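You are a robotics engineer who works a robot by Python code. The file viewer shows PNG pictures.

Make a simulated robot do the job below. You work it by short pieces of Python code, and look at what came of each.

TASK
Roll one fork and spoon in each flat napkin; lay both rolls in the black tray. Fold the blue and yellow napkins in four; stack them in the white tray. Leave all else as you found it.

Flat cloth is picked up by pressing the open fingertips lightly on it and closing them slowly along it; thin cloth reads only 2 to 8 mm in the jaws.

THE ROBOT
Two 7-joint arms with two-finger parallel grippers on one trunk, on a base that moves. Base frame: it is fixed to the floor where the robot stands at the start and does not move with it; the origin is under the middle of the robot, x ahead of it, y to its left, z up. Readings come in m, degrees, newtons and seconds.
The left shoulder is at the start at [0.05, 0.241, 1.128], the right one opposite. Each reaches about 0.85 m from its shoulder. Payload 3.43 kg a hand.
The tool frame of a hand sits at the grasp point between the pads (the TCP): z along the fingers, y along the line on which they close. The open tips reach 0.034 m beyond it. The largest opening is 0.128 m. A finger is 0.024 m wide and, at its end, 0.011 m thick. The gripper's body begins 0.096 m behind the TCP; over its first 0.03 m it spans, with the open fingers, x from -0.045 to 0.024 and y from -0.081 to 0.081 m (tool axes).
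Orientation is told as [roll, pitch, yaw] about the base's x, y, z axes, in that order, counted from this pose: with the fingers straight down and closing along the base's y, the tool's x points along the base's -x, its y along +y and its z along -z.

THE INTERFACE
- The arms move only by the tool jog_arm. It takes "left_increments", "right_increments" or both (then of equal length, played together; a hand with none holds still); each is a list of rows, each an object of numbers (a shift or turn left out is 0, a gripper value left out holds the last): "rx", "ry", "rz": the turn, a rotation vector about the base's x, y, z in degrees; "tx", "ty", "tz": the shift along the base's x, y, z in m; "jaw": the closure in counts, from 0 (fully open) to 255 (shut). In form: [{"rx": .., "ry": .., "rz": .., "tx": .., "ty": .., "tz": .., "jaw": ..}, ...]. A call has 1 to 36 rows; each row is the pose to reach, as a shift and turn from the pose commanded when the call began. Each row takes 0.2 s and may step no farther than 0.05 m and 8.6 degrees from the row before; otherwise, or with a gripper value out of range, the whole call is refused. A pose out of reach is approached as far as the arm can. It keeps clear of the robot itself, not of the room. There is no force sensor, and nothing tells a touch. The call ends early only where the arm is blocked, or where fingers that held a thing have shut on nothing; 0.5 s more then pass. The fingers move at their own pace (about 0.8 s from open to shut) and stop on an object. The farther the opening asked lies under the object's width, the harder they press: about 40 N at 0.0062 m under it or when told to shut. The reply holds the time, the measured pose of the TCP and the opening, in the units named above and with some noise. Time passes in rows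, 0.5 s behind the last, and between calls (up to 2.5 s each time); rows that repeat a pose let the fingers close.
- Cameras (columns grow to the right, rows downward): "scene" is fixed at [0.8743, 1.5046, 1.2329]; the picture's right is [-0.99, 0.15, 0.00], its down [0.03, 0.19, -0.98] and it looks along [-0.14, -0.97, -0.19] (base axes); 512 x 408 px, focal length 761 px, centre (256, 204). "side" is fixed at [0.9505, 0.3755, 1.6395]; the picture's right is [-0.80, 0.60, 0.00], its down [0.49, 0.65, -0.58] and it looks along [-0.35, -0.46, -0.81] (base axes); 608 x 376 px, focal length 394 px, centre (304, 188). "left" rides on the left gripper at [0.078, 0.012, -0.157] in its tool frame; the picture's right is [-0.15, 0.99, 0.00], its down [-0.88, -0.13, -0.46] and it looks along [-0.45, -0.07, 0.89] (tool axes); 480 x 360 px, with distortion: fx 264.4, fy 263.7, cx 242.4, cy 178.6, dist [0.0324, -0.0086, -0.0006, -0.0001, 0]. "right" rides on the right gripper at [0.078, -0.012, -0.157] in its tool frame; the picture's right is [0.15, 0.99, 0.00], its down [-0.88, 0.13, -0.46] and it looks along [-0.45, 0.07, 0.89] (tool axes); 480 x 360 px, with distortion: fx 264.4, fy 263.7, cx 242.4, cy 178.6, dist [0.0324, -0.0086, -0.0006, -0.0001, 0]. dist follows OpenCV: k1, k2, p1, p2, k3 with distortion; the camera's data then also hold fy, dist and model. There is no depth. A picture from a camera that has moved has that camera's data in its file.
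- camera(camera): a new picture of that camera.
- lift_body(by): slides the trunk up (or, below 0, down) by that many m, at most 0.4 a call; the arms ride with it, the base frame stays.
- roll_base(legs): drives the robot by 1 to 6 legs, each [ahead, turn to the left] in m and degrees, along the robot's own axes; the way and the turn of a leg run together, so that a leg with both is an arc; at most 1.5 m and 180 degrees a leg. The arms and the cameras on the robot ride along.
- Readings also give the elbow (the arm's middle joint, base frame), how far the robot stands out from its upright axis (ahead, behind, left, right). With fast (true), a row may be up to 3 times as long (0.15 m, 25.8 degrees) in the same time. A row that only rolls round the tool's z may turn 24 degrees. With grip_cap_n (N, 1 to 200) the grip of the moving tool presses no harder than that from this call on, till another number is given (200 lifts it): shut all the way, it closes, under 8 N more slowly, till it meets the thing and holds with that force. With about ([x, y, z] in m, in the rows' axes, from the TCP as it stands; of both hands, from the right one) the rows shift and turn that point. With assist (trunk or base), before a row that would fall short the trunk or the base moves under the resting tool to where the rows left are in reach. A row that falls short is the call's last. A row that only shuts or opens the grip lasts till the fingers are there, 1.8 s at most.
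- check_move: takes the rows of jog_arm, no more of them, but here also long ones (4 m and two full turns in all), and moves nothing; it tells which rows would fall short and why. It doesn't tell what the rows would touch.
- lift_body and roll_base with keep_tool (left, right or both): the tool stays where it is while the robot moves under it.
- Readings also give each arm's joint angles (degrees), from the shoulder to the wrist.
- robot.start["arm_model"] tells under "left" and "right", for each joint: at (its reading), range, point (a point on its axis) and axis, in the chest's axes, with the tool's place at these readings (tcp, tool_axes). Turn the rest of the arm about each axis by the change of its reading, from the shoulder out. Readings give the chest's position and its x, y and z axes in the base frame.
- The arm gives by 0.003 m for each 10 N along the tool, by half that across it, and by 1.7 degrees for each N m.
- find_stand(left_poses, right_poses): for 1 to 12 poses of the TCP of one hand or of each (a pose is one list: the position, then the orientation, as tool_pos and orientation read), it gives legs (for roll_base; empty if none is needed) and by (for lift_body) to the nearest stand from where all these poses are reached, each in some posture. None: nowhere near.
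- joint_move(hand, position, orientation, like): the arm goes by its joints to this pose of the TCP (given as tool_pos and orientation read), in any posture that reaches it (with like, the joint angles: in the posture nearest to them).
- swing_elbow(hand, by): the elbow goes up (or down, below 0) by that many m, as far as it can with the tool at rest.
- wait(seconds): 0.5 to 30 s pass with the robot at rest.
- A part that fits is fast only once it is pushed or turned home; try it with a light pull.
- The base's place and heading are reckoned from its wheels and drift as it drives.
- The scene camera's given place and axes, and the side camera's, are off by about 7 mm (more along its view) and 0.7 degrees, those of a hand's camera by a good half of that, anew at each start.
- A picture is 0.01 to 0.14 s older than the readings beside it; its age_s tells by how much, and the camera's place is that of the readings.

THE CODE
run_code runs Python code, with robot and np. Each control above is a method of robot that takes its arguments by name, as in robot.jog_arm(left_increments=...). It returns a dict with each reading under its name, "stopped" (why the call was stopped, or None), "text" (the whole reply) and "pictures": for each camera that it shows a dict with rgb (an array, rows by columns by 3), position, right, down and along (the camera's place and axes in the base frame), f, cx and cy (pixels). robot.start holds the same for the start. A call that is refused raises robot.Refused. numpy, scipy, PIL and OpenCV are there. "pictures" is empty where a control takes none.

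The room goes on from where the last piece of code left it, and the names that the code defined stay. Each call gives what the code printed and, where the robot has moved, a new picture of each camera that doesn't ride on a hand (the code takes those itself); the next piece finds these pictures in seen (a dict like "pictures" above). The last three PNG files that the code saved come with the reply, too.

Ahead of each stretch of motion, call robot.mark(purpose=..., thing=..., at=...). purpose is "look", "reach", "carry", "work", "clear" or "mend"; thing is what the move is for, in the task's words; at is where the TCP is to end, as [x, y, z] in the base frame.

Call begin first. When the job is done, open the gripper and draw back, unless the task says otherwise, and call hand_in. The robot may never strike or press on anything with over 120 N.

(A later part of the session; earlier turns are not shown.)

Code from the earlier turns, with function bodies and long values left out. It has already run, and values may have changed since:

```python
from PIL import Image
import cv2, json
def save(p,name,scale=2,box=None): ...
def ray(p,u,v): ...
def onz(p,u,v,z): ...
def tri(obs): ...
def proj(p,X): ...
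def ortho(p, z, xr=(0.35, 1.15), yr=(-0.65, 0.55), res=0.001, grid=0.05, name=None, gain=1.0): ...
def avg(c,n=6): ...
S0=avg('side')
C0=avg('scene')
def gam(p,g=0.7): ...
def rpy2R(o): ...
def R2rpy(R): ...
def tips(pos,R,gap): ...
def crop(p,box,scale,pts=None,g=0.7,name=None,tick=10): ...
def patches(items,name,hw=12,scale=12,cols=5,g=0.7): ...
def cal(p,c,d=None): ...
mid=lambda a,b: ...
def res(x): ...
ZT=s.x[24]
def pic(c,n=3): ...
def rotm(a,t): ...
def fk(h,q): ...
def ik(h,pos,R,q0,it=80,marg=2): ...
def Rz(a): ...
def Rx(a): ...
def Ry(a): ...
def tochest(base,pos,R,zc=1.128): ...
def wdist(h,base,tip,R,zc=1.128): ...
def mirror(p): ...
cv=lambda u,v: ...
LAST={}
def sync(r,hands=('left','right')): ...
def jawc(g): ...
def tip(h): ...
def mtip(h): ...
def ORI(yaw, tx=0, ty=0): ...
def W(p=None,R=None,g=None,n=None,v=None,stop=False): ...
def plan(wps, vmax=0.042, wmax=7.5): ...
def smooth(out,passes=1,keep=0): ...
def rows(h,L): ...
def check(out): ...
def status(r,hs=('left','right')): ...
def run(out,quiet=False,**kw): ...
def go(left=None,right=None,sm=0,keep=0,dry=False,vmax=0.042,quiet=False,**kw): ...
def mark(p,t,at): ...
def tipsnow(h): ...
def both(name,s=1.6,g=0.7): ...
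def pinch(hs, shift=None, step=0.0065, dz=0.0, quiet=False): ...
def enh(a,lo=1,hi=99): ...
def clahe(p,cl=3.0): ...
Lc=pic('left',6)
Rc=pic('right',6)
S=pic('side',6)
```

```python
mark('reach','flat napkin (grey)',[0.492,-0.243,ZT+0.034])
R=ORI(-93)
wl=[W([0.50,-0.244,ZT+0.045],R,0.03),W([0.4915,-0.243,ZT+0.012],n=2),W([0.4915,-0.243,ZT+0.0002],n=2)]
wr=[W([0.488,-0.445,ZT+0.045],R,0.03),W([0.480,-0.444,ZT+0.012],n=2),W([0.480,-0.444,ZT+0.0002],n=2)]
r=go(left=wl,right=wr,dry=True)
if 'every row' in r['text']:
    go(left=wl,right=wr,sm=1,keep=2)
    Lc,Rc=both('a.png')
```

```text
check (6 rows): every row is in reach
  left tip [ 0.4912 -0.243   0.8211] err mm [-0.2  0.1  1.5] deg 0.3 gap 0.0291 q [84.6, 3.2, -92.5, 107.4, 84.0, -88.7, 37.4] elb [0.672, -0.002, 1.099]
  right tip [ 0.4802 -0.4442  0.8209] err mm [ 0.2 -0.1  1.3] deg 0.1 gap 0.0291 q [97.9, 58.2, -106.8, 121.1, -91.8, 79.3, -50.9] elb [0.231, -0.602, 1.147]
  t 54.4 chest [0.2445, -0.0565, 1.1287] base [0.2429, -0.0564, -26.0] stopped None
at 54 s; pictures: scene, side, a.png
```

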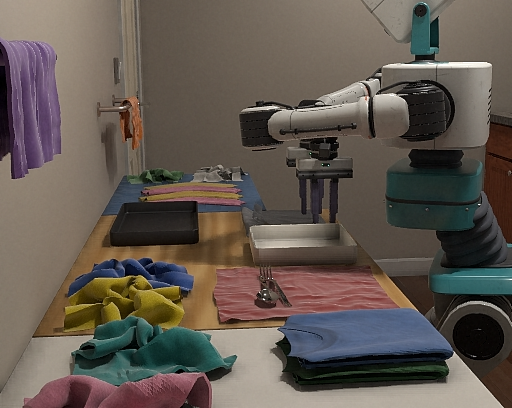

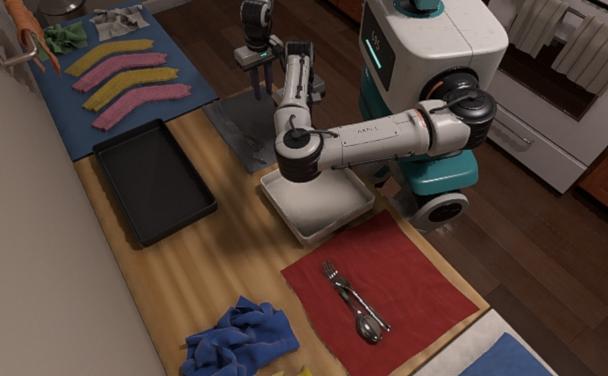

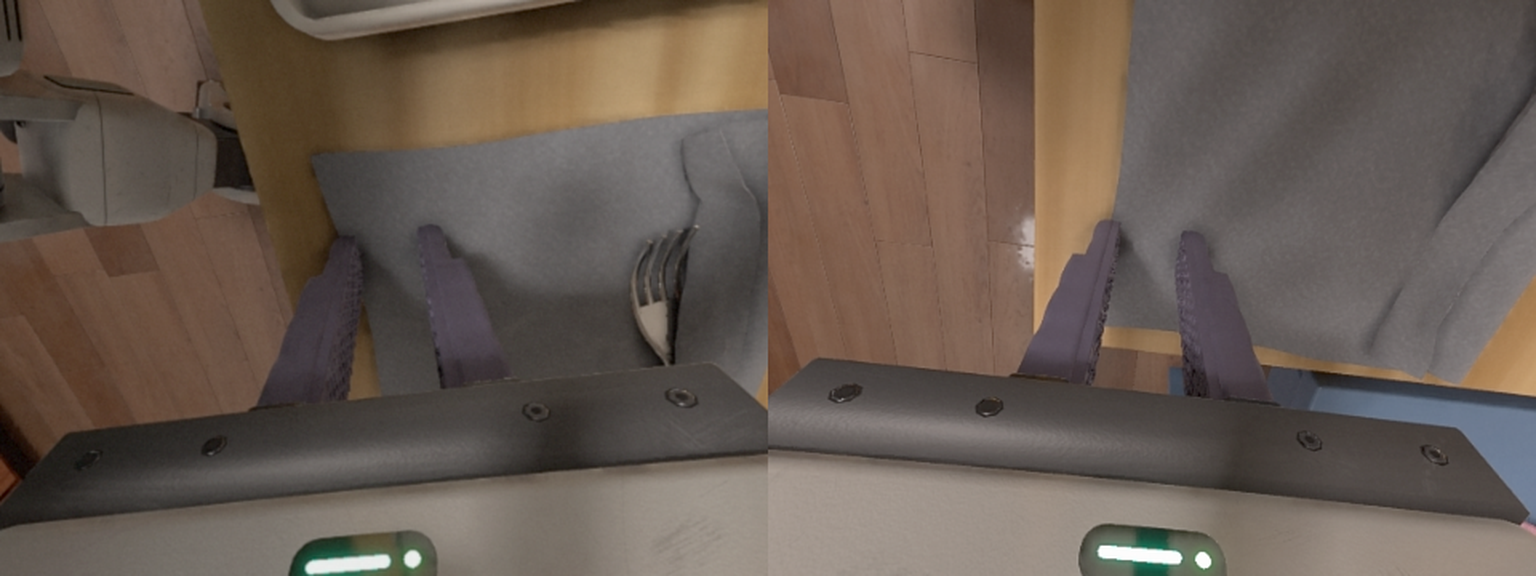

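```python
mark('work','flat napkin (grey)',[0.69,-0.253,ZT+0.084])
pinch(['left','right'],{'left':[0.011,-0.0006,0],'right':[0.011,-0.0006,0]})
assert min(LAST['left_finger_gap'],LAST['right_finger_gap'])>0.001
def tr(p0,dx,z,ang=-3): return [p0[0]+dx*np.cos(np.radians(ang)),p0[1]+dx*np.sin(np.radians(ang)),ZT+z]
pl,pr=tip('left'),tip('right')
arc=[(0.006,0.02,0),(0.025,0.048,0),(0.055,0.07,2),(0.09,0.082,4),(0.125,0.08,4),(0.16,0.068,4),(0.188,0.05,4)]
go(left=[W(tr(pl,d,z),ORI(-93,l)) for d,z,l in arc],right=[W(tr(pr,d,z),ORI(-93,l)) for d,z,l in arc])
Lc,Rc=both('a.png');C=pic('scene');crop(C,(200,180,330,250),8,name='b.png');S=pic('side');crop(S,(160,70,330,200),6,name='c.png');
```

```text
left tip [ 0.5016 -0.244   0.8211] err mm [-0.7 -0.4  1.5] deg 0.4 gap 0.0018 q [84.6, 4.2, -92.3, 106.3, 84.3, -88.7, 35.4] elb [0.675, 0.003, 1.099]
  right tip [ 0.4909 -0.4446  0.8209] err mm [0.  0.1 1.3] deg 0.2 gap 0.0021 q [97.6, 56.4, -106.4, 118.9, -91.2, 79.3, -51.3] elb [0.241, -0.6, 1.148]
  t 56.2 chest [0.2445, -0.0566, 1.1285] base [0.2429, -0.0564, -26.0] stopped None
  left tip [ 0.6905 -0.253   0.8693] err mm [ 0.3  0.4 -0.2] deg 0.3 gap 0.0018 q [88.1, 13.0, -85.3, 77.6, 91.3, -93.6, -2.3] elb [0.693, 0.047, 1.12]
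  right tip [ 0.6785 -0.4535  0.8699] err mm [-0.2  0.8  0.4] deg 0.2 gap 0.0021 q [96.8, 21.8, -100.8, 63.9, -79.5, 89.3, -72.1] elb [0.403, -0.512, 1.16]
  t 58.1 chest [0.2446, -0.0569, 1.1286] base [0.2429, -0.0565, -26.0] stopped None
at 59 s; pictures: scene, side, a.png, b.png, c.png
```

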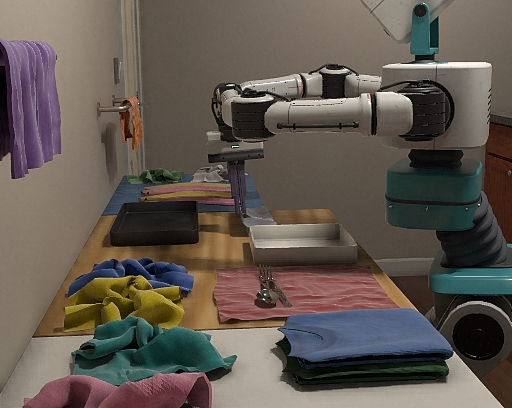

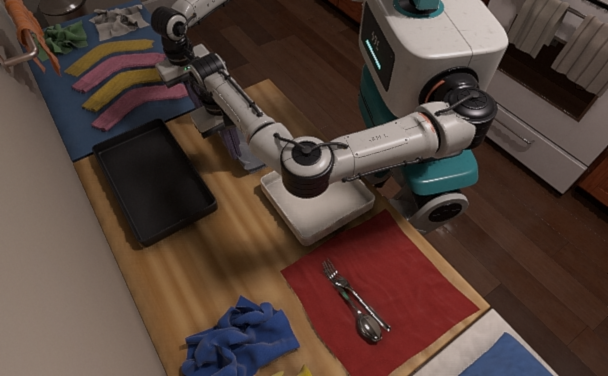

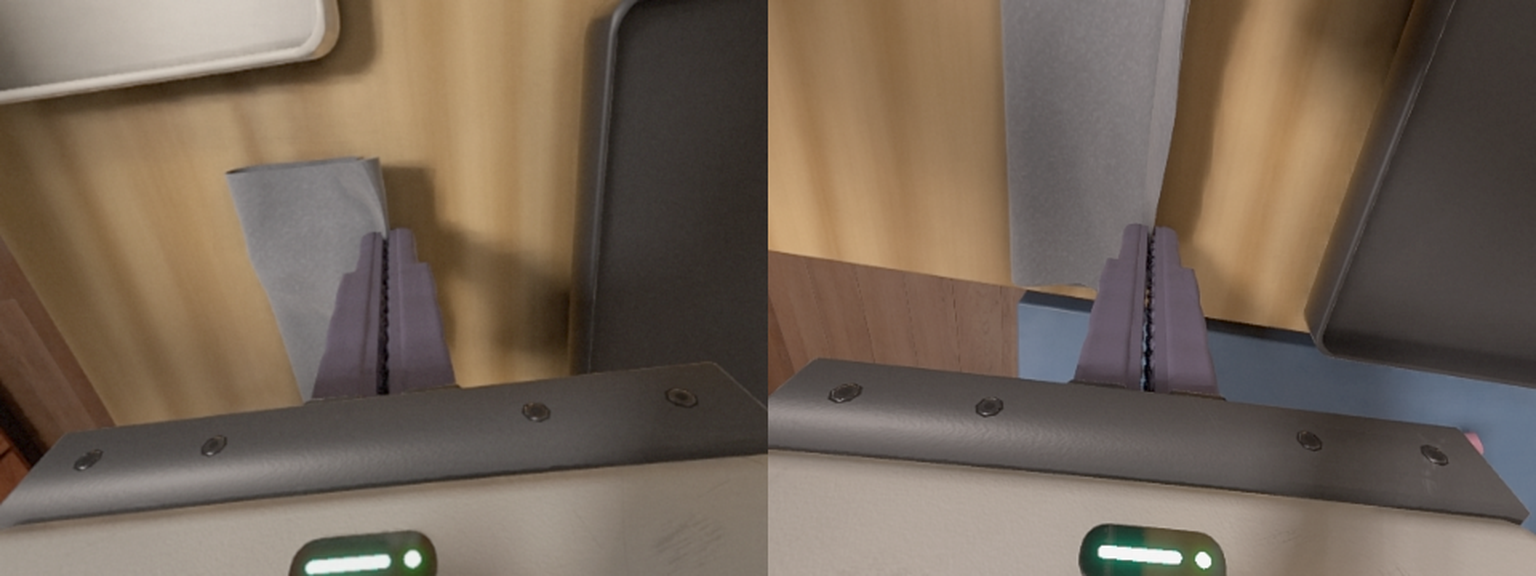

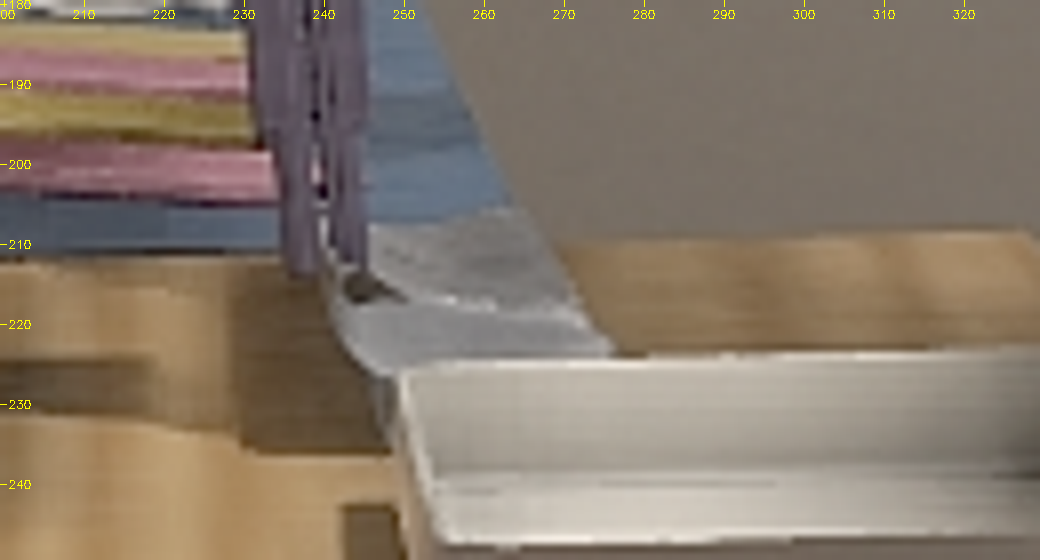

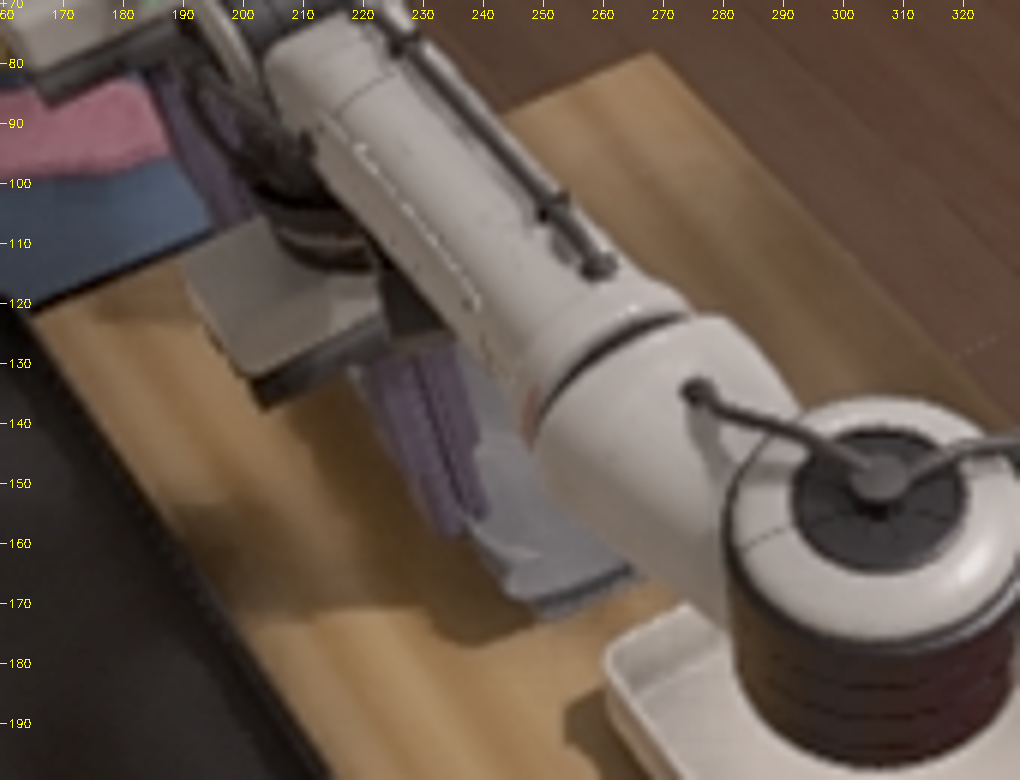

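```python
def two(z=0.01,xr=(0.54,0.80),yr=(-0.55,-0.15),name='b.png',res=0.0005,cl=True):
    Image.fromarray(np.hstack([ortho(clahe(p) if cl else p,ZT+z,xr=xr,yr=yr,res=res,grid=0.02) for p in (Lc,Rc)])).save(name)
two(0.008)
```

```text
at 59 s; pictures: b.png
```

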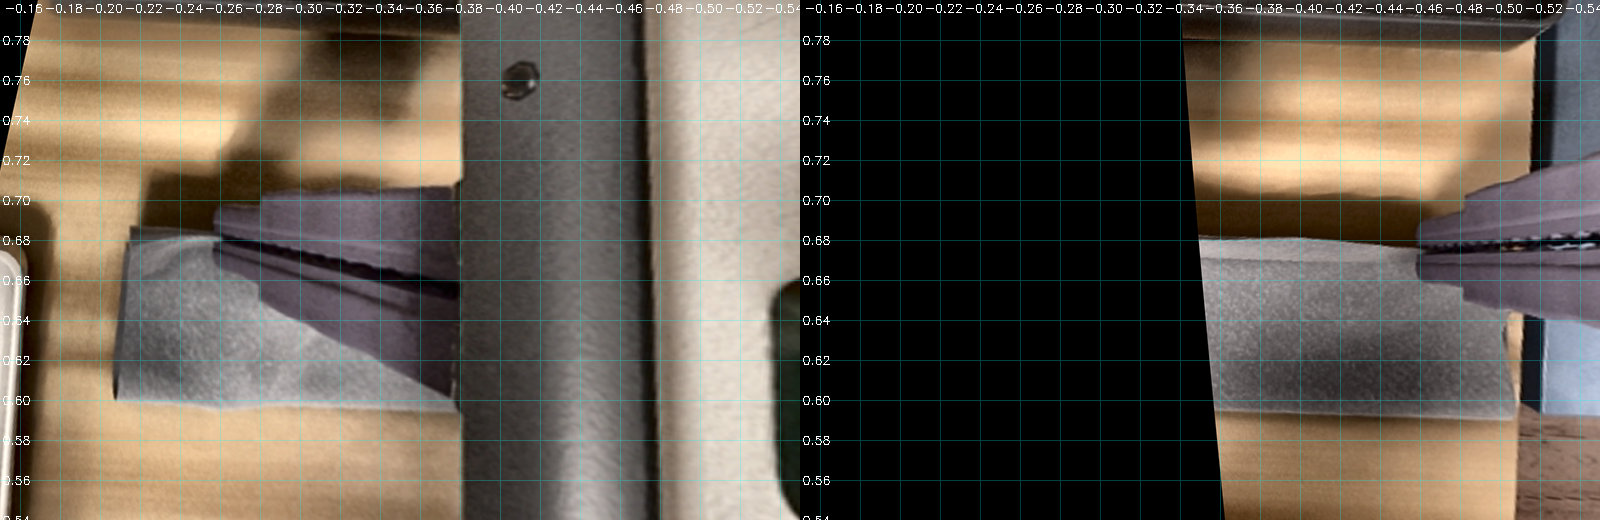

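```python
mark('work','flat napkin (grey)',[0.735,-0.256,ZT+0.06])
arc=[(0.21,0.04,2),(0.232,0.028,0)]
go(left=[W(tr(pl,d,z),ORI(-93,l)) for d,z,l in arc],right=[W(tr(pr,d,z),ORI(-93,l)) for d,z,l in arc])
Lc,Rc=both('a.png');two(0.008);C=pic('scene');crop(C,(200,180,330,250),8,name='c.png');
```

```text
left tip [ 0.7342 -0.2557  0.8472] err mm [ 0.   0.1 -0.2] deg 0.4 gap 0.0018 q [86.8, 12.2, -87.2, 71.8, 86.4, -90.9, -7.6] elb [0.692, 0.043, 1.113]
  right tip [ 0.7226 -0.4564  0.8467] err mm [ 0.   0.2 -0.7] deg 0.2 gap 0.0021 q [93.4, 16.0, -100.4, 52.9, -81.5, 84.5, -76.9] elb [0.425, -0.489, 1.143]
  t 60.3 chest [0.2447, -0.057, 1.1286] base [0.2429, -0.0565, -26.0] stopped None
at 60 s; pictures: scene, side, a.png, b.png, c.png
```

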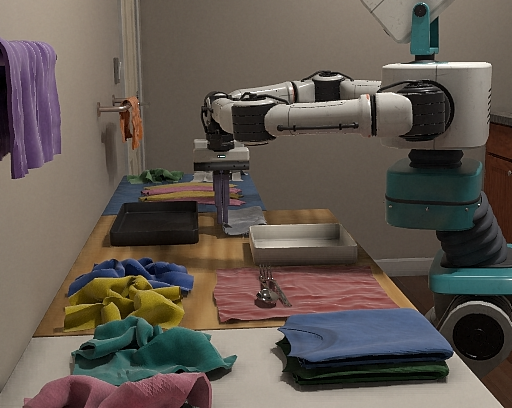

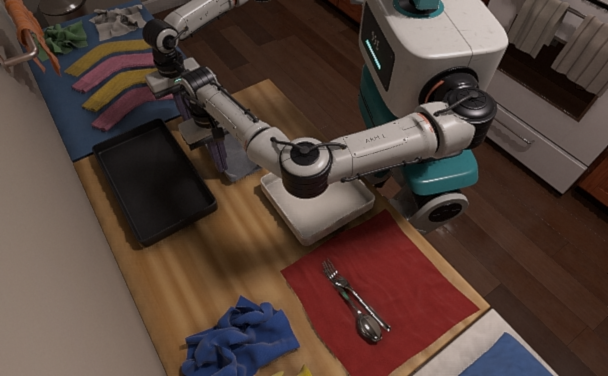

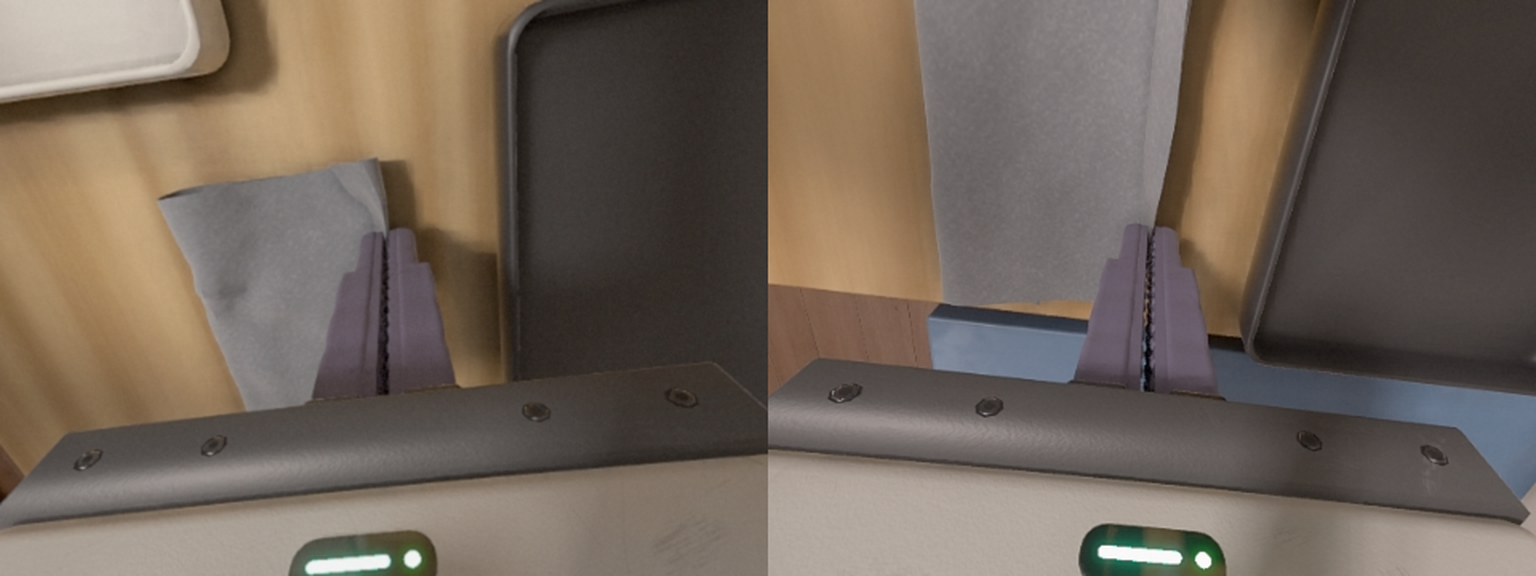

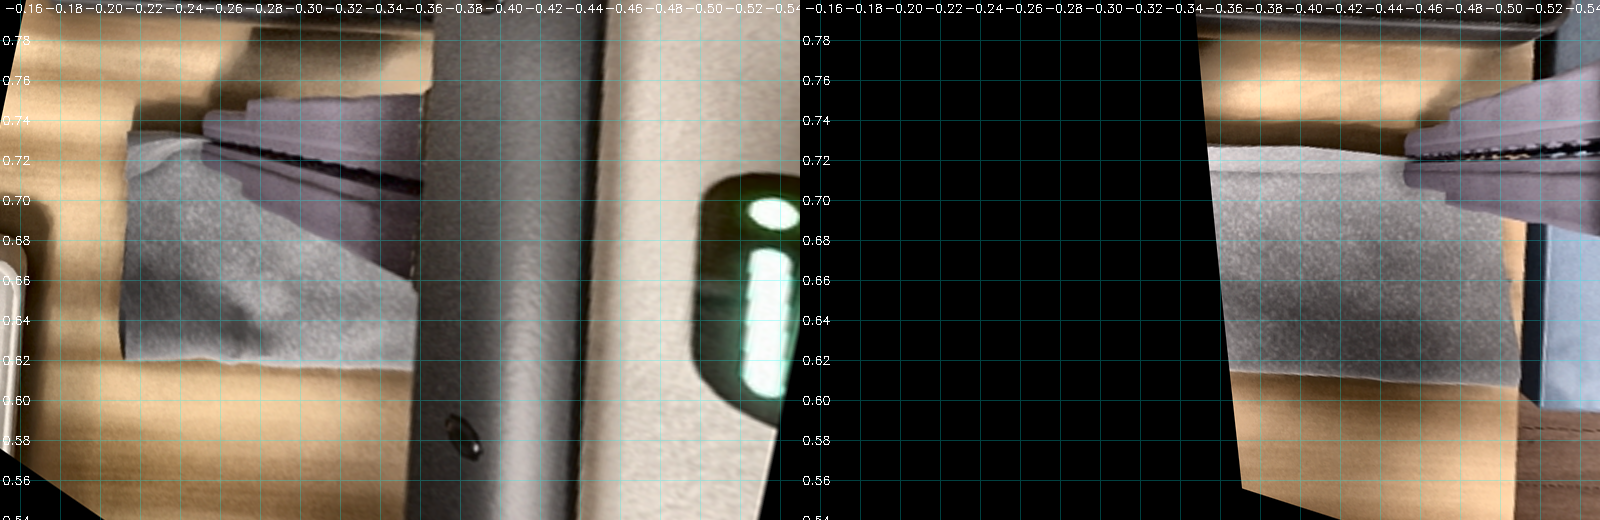

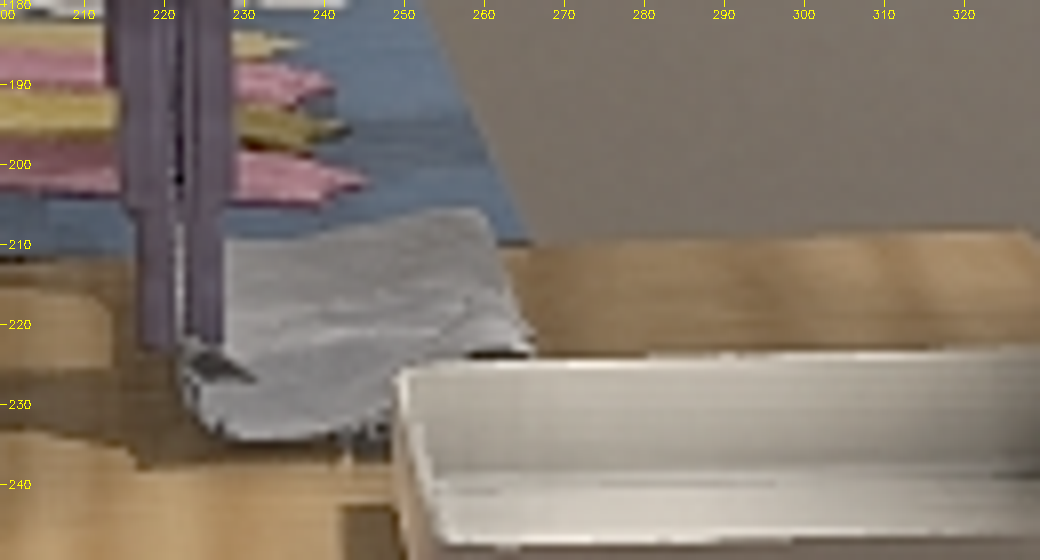

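```python
mark('clear','flat napkin (grey)',[0.72,-0.25,ZT+0.13])
go(left=[W(tr(pl,0.238,0.012),n=1),W(g=0.016),W(tr(pl,0.249,0.022),n=2),W(tr(pl,0.24,0.06),g=0.03,n=1),W([0.73,-0.23,ZT+0.11],ORI(-105))],
   right=[W(tr(pr,0.238,0.012),n=1),W(g=0.016),W(tr(pr,0.249,0.022),n=2),W(tr(pr,0.235,0.06),g=0.04,n=1),W([0.68,-0.42,ZT+0.10],g=0.085)])
Lc,Rc=both('a.png');two(0.008)
mark('reach','roll (grey)',[0.68,-0.42,ZT+0.134])
r=robot.roll_base(legs=[[0,46]],keep_tool='right');LAST.update(r);sync(r);print(r['text'])
```

```text
left tip [ 0.7303 -0.2301  0.9299] err mm [ 0.4 -0.1  0.5] deg 0.1 gap 0.0297 q [93.6, 16.4, -82.8, 77.3, 91.7, -98.8, -17.3] elb [0.698, 0.065, 1.154]
  right tip [ 0.6807 -0.4204  0.9197] err mm [ 0.5 -0.3  0.3] deg 0.3 gap 0.0849 q [101.2, 23.4, -97.8, 72.8, -79.4, 89.7, -64.4] elb [0.394, -0.516, 1.186]
  t 62.7 chest [0.245, -0.057, 1.1321] base [0.2429, -0.0565, -26.0] stopped None
t: 69.9
left_tool_pos: [0.7044, 0.1764, 0.9635]
left_orientation: [-0.2, -0.2, -58.4]
left_finger_gap: 0.0297
left_joint angles: [94.4, 16.5, -83.1, 77.1, 92.5, -98.8, -17.6]
left_elbow: [0.467, 0.356, 1.152]
right_tool_pos: [0.683, -0.416, 0.9536]
right_orientation: [0.2, 0.0, -92.7]
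right_finger_gap: 0.0849
right_joint angles: [113.0, 103.1, -96.7, 118.1, -87.2, 106.1, -51.3]
right_elbow: [0.438, -0.569, 1.105]
trunk travel left (down, up): [-0.298, 0.103]
robot x, y, heading: [0.2446, -0.0555, 20.2]
stands out: [0.58, 0.28, 0.37, 0.6]
chest position: [0.2444, -0.0566, 1.1266]
chest axes: [[0.9383, 0.3458, 0.0], [-0.3458, 0.9383, -0.0001], [0.0, 0.0001, 1.0]]
at 70 s; pictures: scene, side, a.png, b.png
```

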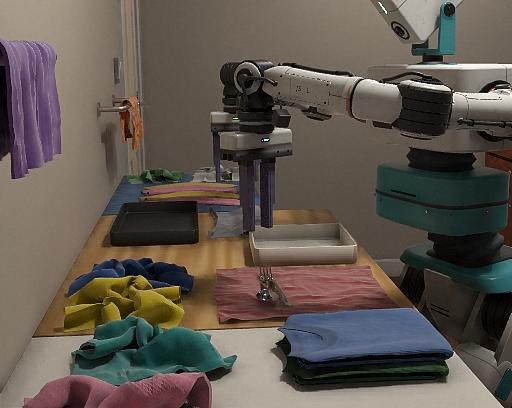

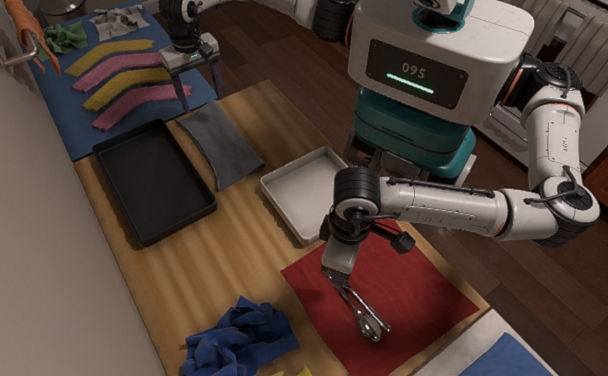

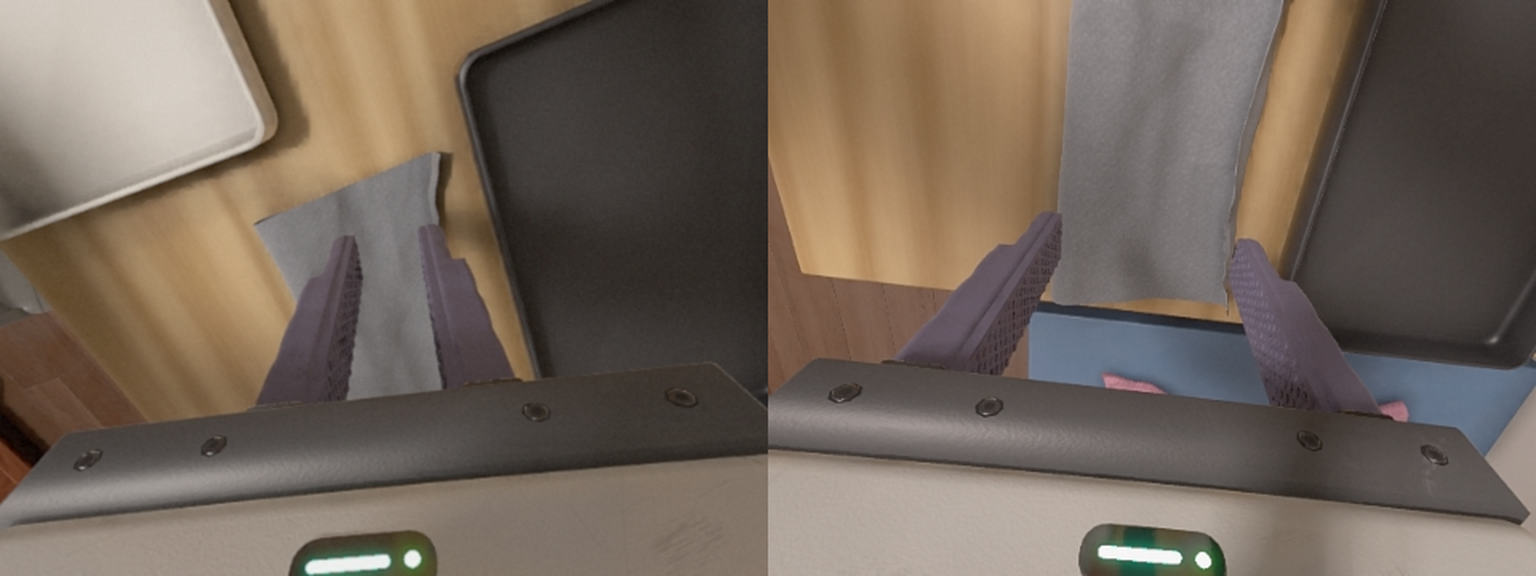

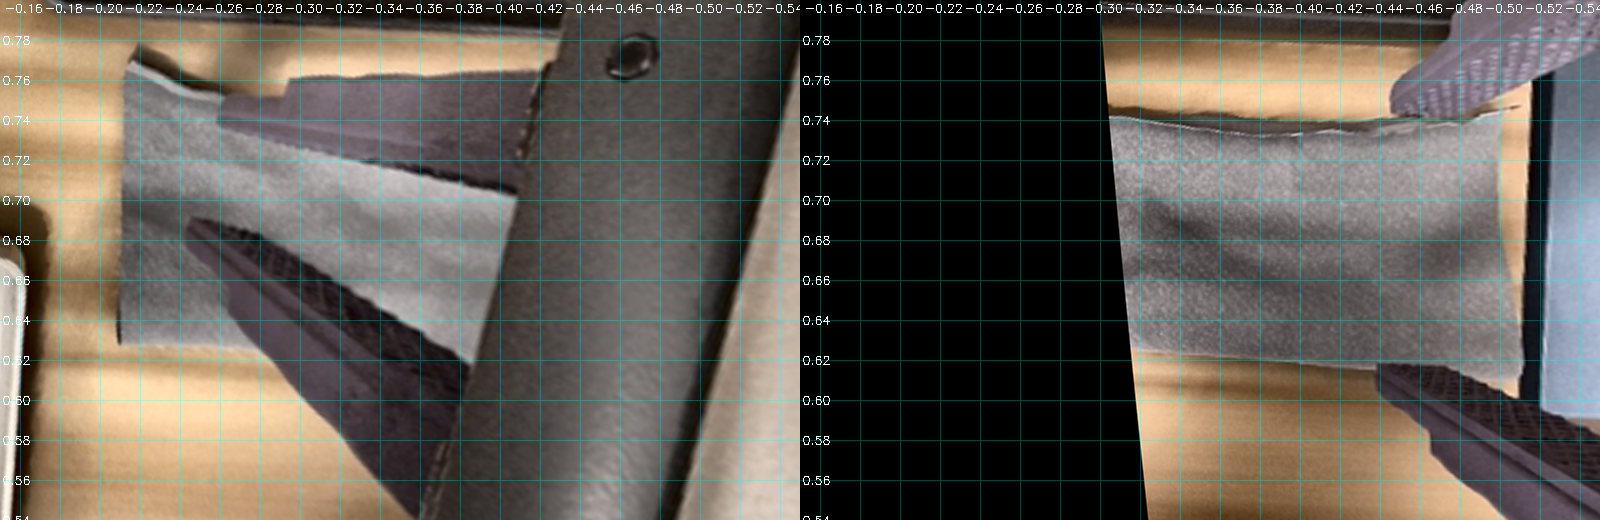

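```python
Lc=pic('left');Rc=pic('right');S=pic('side',6)
Image.fromarray(np.hstack([ortho(clahe(p),ZT+0.008,xr=(0.56,1.04),yr=(-0.56,-0.14),res=0.0006,grid=0.02) for p in (Rc,S)])).save('b.png')
crop(clahe(S),(160,85,280,200),8,name='a.png',g=1);
# black tray rim corners
print(tri([(cal(S0,'side'),93,149),(cal(C0,'scene'),122,202)]),tri([(cal(S0,'side'),161,119),(cal(C0,'scene'),197,201)]),tri([(cal(S0,'side'),217,203),(cal(C0,'scene'),198,229.5)]),tri([(cal(S0,'side'),141,242),(cal(C0,'scene'),110,231)]))
```

```text
(array([ 0.9726, -0.4979,  0.859 ]), [0.0011, 0.0011]) (array([ 0.7784, -0.5006,  0.8535]), [0.0023, 0.0023]) (array([ 0.7951, -0.1594,  0.8535]), [0.0016, 0.0016]) (array([ 0.9854, -0.1672,  0.8568]), [0.0019, 0.0019])
at 70 s; pictures: b.png, a.png
```

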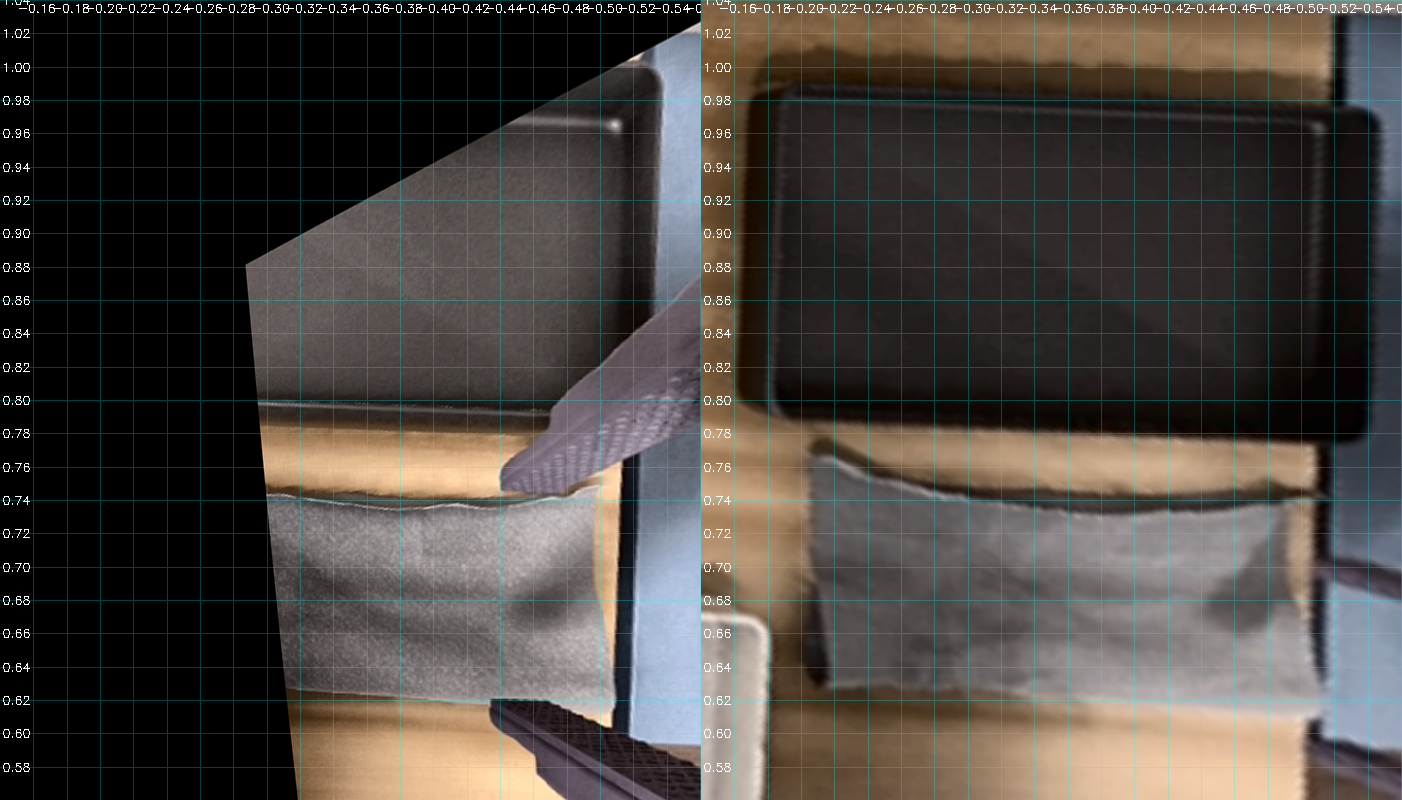

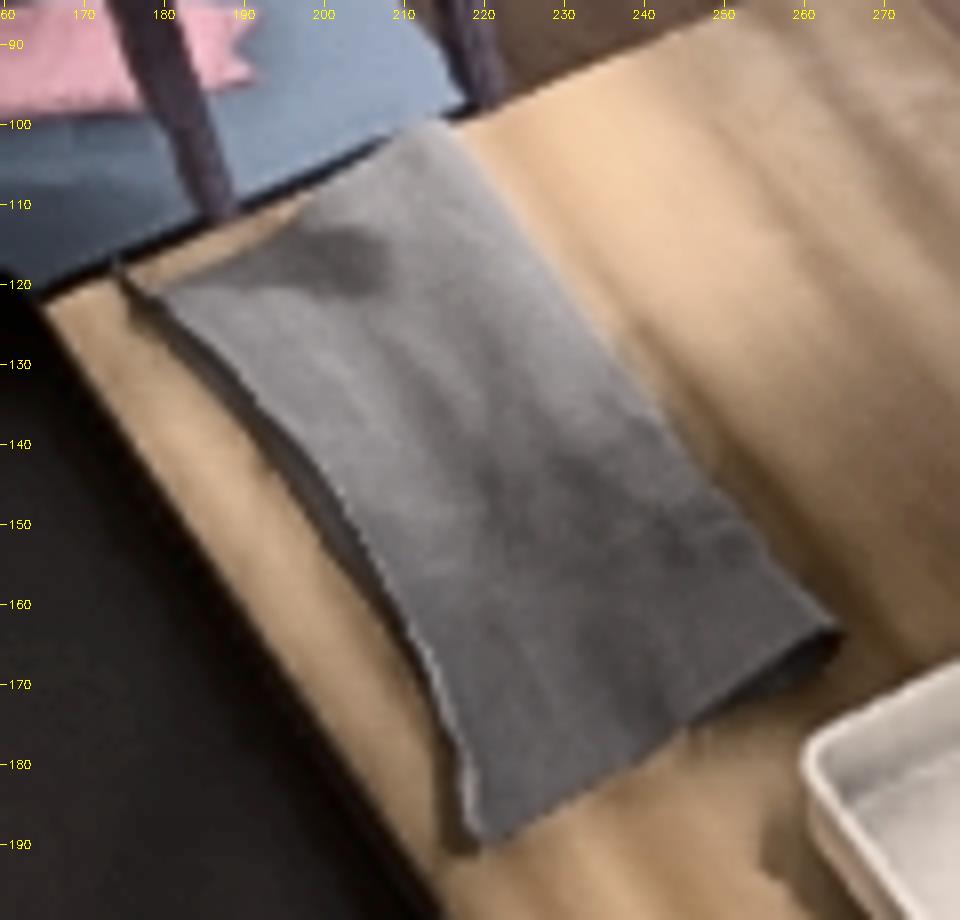

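```python
mark('reach','roll (grey)',[0.656,-0.345,ZT+0.036])
R=ORI(-93)
go(right=[W([0.657,-0.348,ZT+0.05],R,0.088),W([0.656,-0.345,ZT+0.012],n=2),W([0.656,-0.345,ZT+0.002],n=1)],sm=1,keep=1)
Rc=pic('right');a=gam(clahe(Rc),1)
go(right=[W(g=0.03,n=5),W(g=0,n=2),W(n=2)],grip_cap_n=25)
Rc=pic('right');save(np.hstack([a,gam(clahe(Rc),1)]),'a.png',1.6);S=pic('side',6);crop(clahe(S),(160,85,280,200),8,name='b.png',g=1);
```

```text
right tip [ 0.6559 -0.3448  0.8214] err mm [-0.2  0.2 -0. ] deg 0.4 gap 0.0879 q [100.9, 99.5, -107.6, 130.2, -95.9, 85.8, -35.9] elb [0.453, -0.566, 1.115]
  t 71.4 chest [0.2443, -0.0567, 1.1266] base [0.2446, -0.0555, 20.2] stopped None
  right tip [ 0.6562 -0.3449  0.8216] err mm [0.  0.1 0.2] deg 0.3 gap 0.0075 q [100.7, 99.5, -107.3, 130.2, -95.9, 85.8, -35.6] elb [0.452, -0.566, 1.115]
  t 75.9 chest [0.2443, -0.0567, 1.1266] base [0.2446, -0.0555, 20.2] stopped None
at 78 s; pictures: scene, side, a.png, b.png
```

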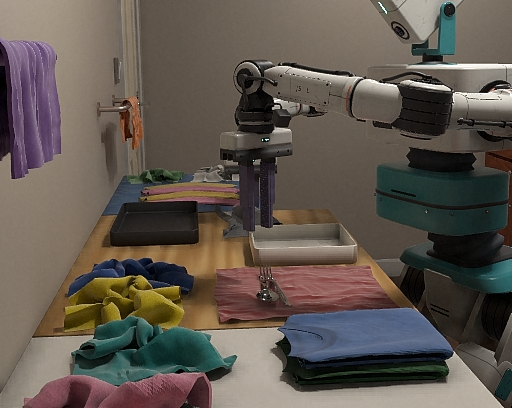

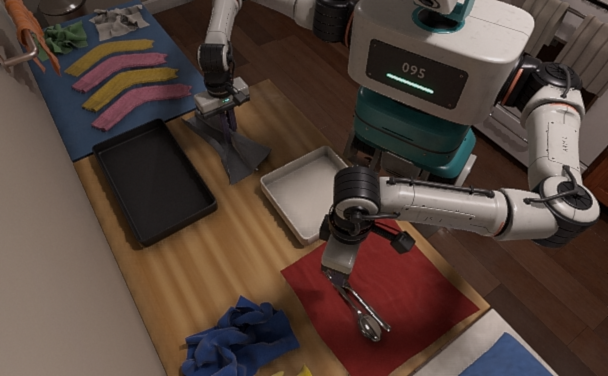

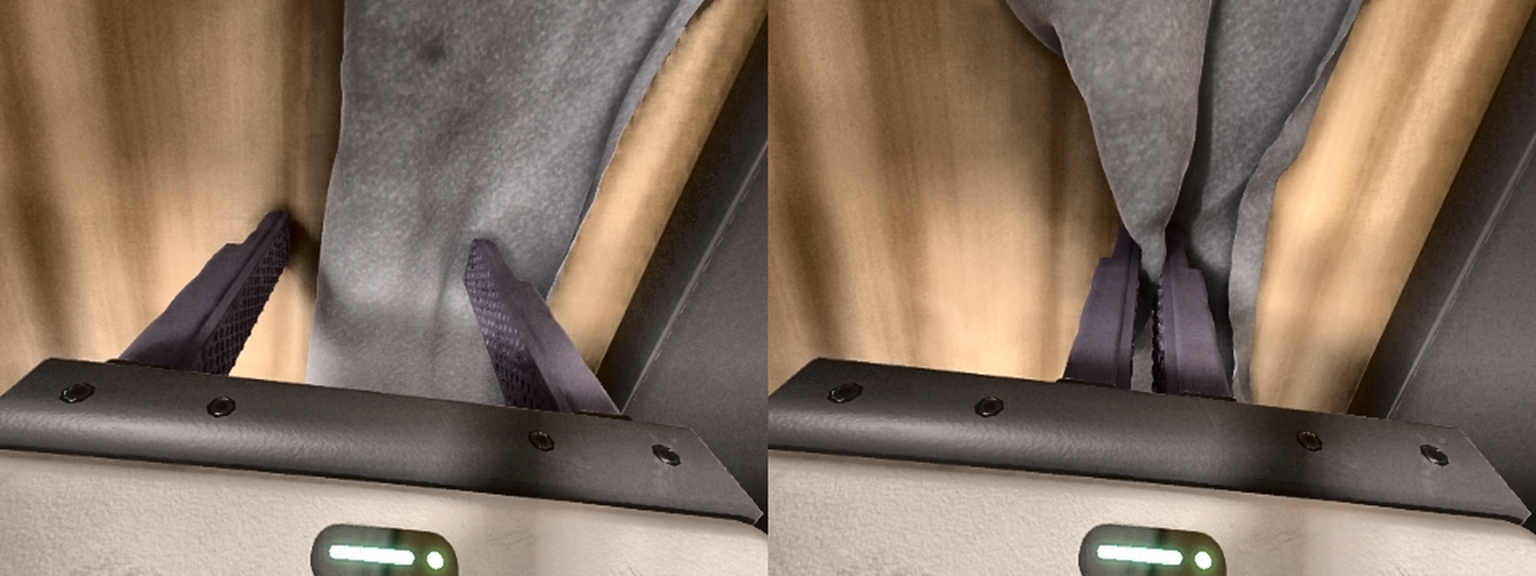

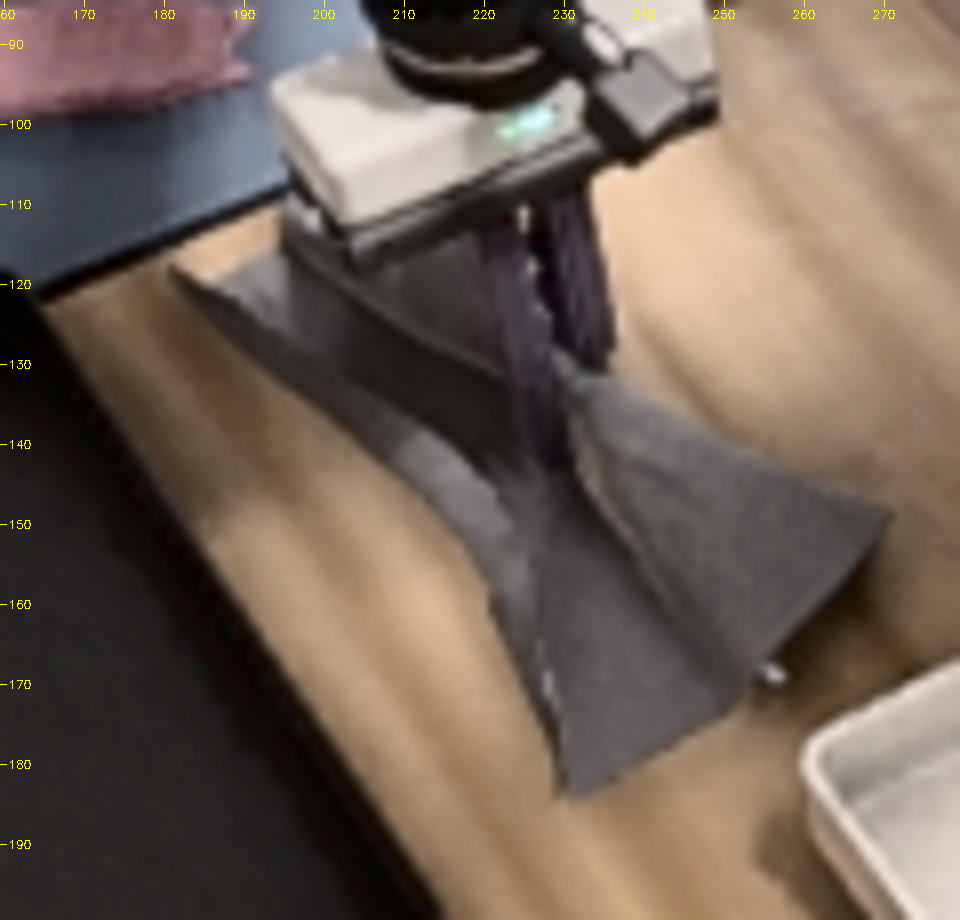

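```python
S=pic('side',10);C=pic('scene',10)
crop(S,(225,135,285,195),16,name='a.png',g=0.55);crop(C,(205,185,275,250),14,name='b.png',g=0.7)
for z in (0.002,0.015,0.03,0.045): print(z,onz(S,256,168.5,ZT+z),onz(S,271,149,ZT+z))
```

```text
0.002 [ 0.6537 -0.2151  0.8214] [ 0.5835 -0.2479  0.8214]
0.015 [ 0.6584 -0.2057  0.8344] [ 0.5893 -0.2379  0.8344]
0.03 [ 0.6638 -0.1947  0.8494] [ 0.596  -0.2264  0.8494]
0.045 [ 0.6693 -0.1838  0.8644] [ 0.6028 -0.2148  0.8644]
at 83 s; pictures: a.png, b.png
```

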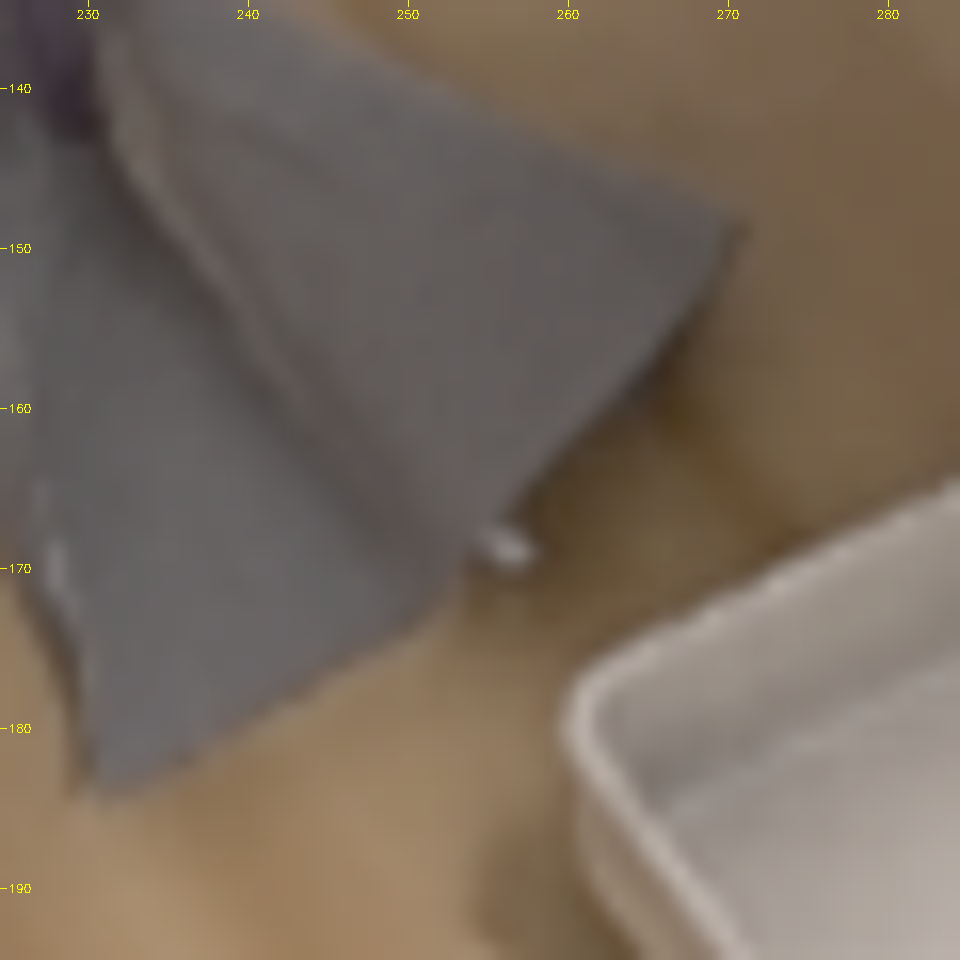

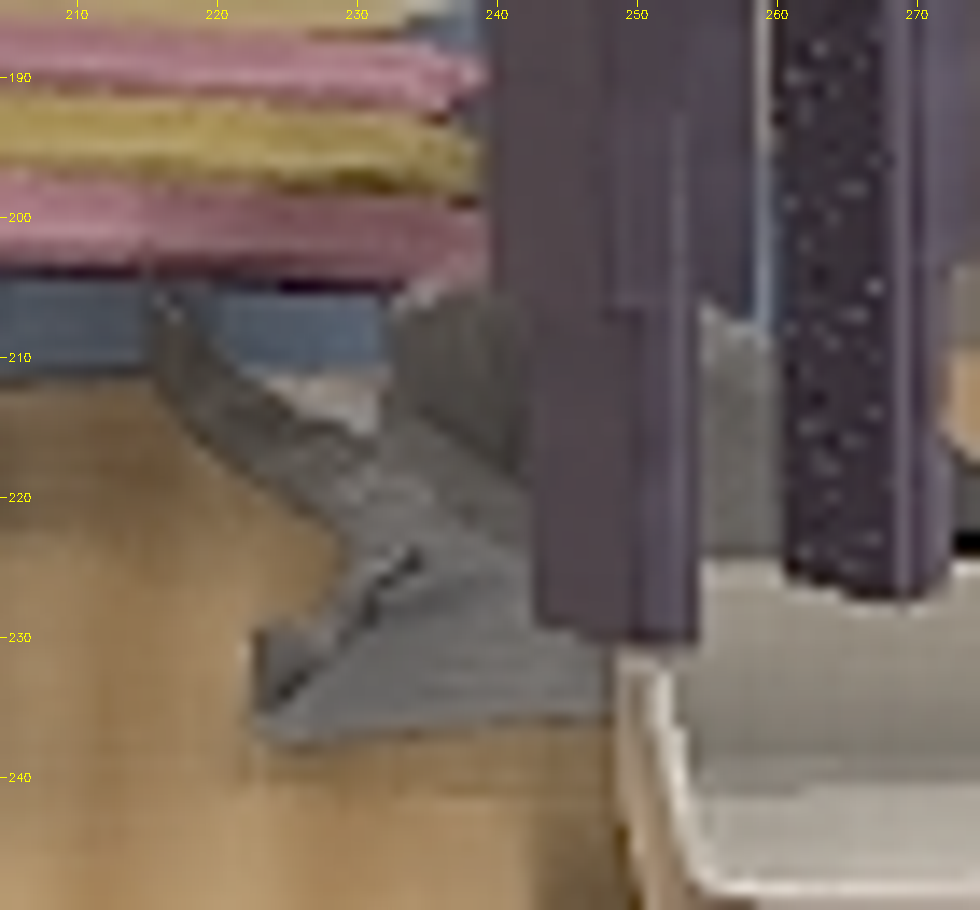

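```python
mark('carry','roll (grey)',[0.925,-0.325,ZT+0.05])
go(right=[W([0.66,-0.344,ZT+0.012],n=1),W([0.68,-0.34,ZT+0.03],n=2),W([0.725,-0.333,ZT+0.062],n=3)])
Rc=pic('right');save(clahe(Rc),'a.png',2);S=pic('side',4);crop(clahe(S),(140,75,280,200),7,name='b.png',g=1);C=pic('scene',4);crop(C,(170,160,280,250),9,name='c.png')
```

```text
right tip [ 0.7253 -0.3325  0.8814] err mm [ 0.2  0.5 -0. ] deg 0.2 gap 0.0072 q [104.0, 87.6, -99.6, 116.1, -87.7, 93.5, -38.2] elb [0.512, -0.544, 1.131]
  t 85.2 chest [0.2443, -0.0568, 1.1266] base [0.2446, -0.0555, 20.2] stopped None
at 87 s; pictures: scene, side, a.png, b.png, c.png
```

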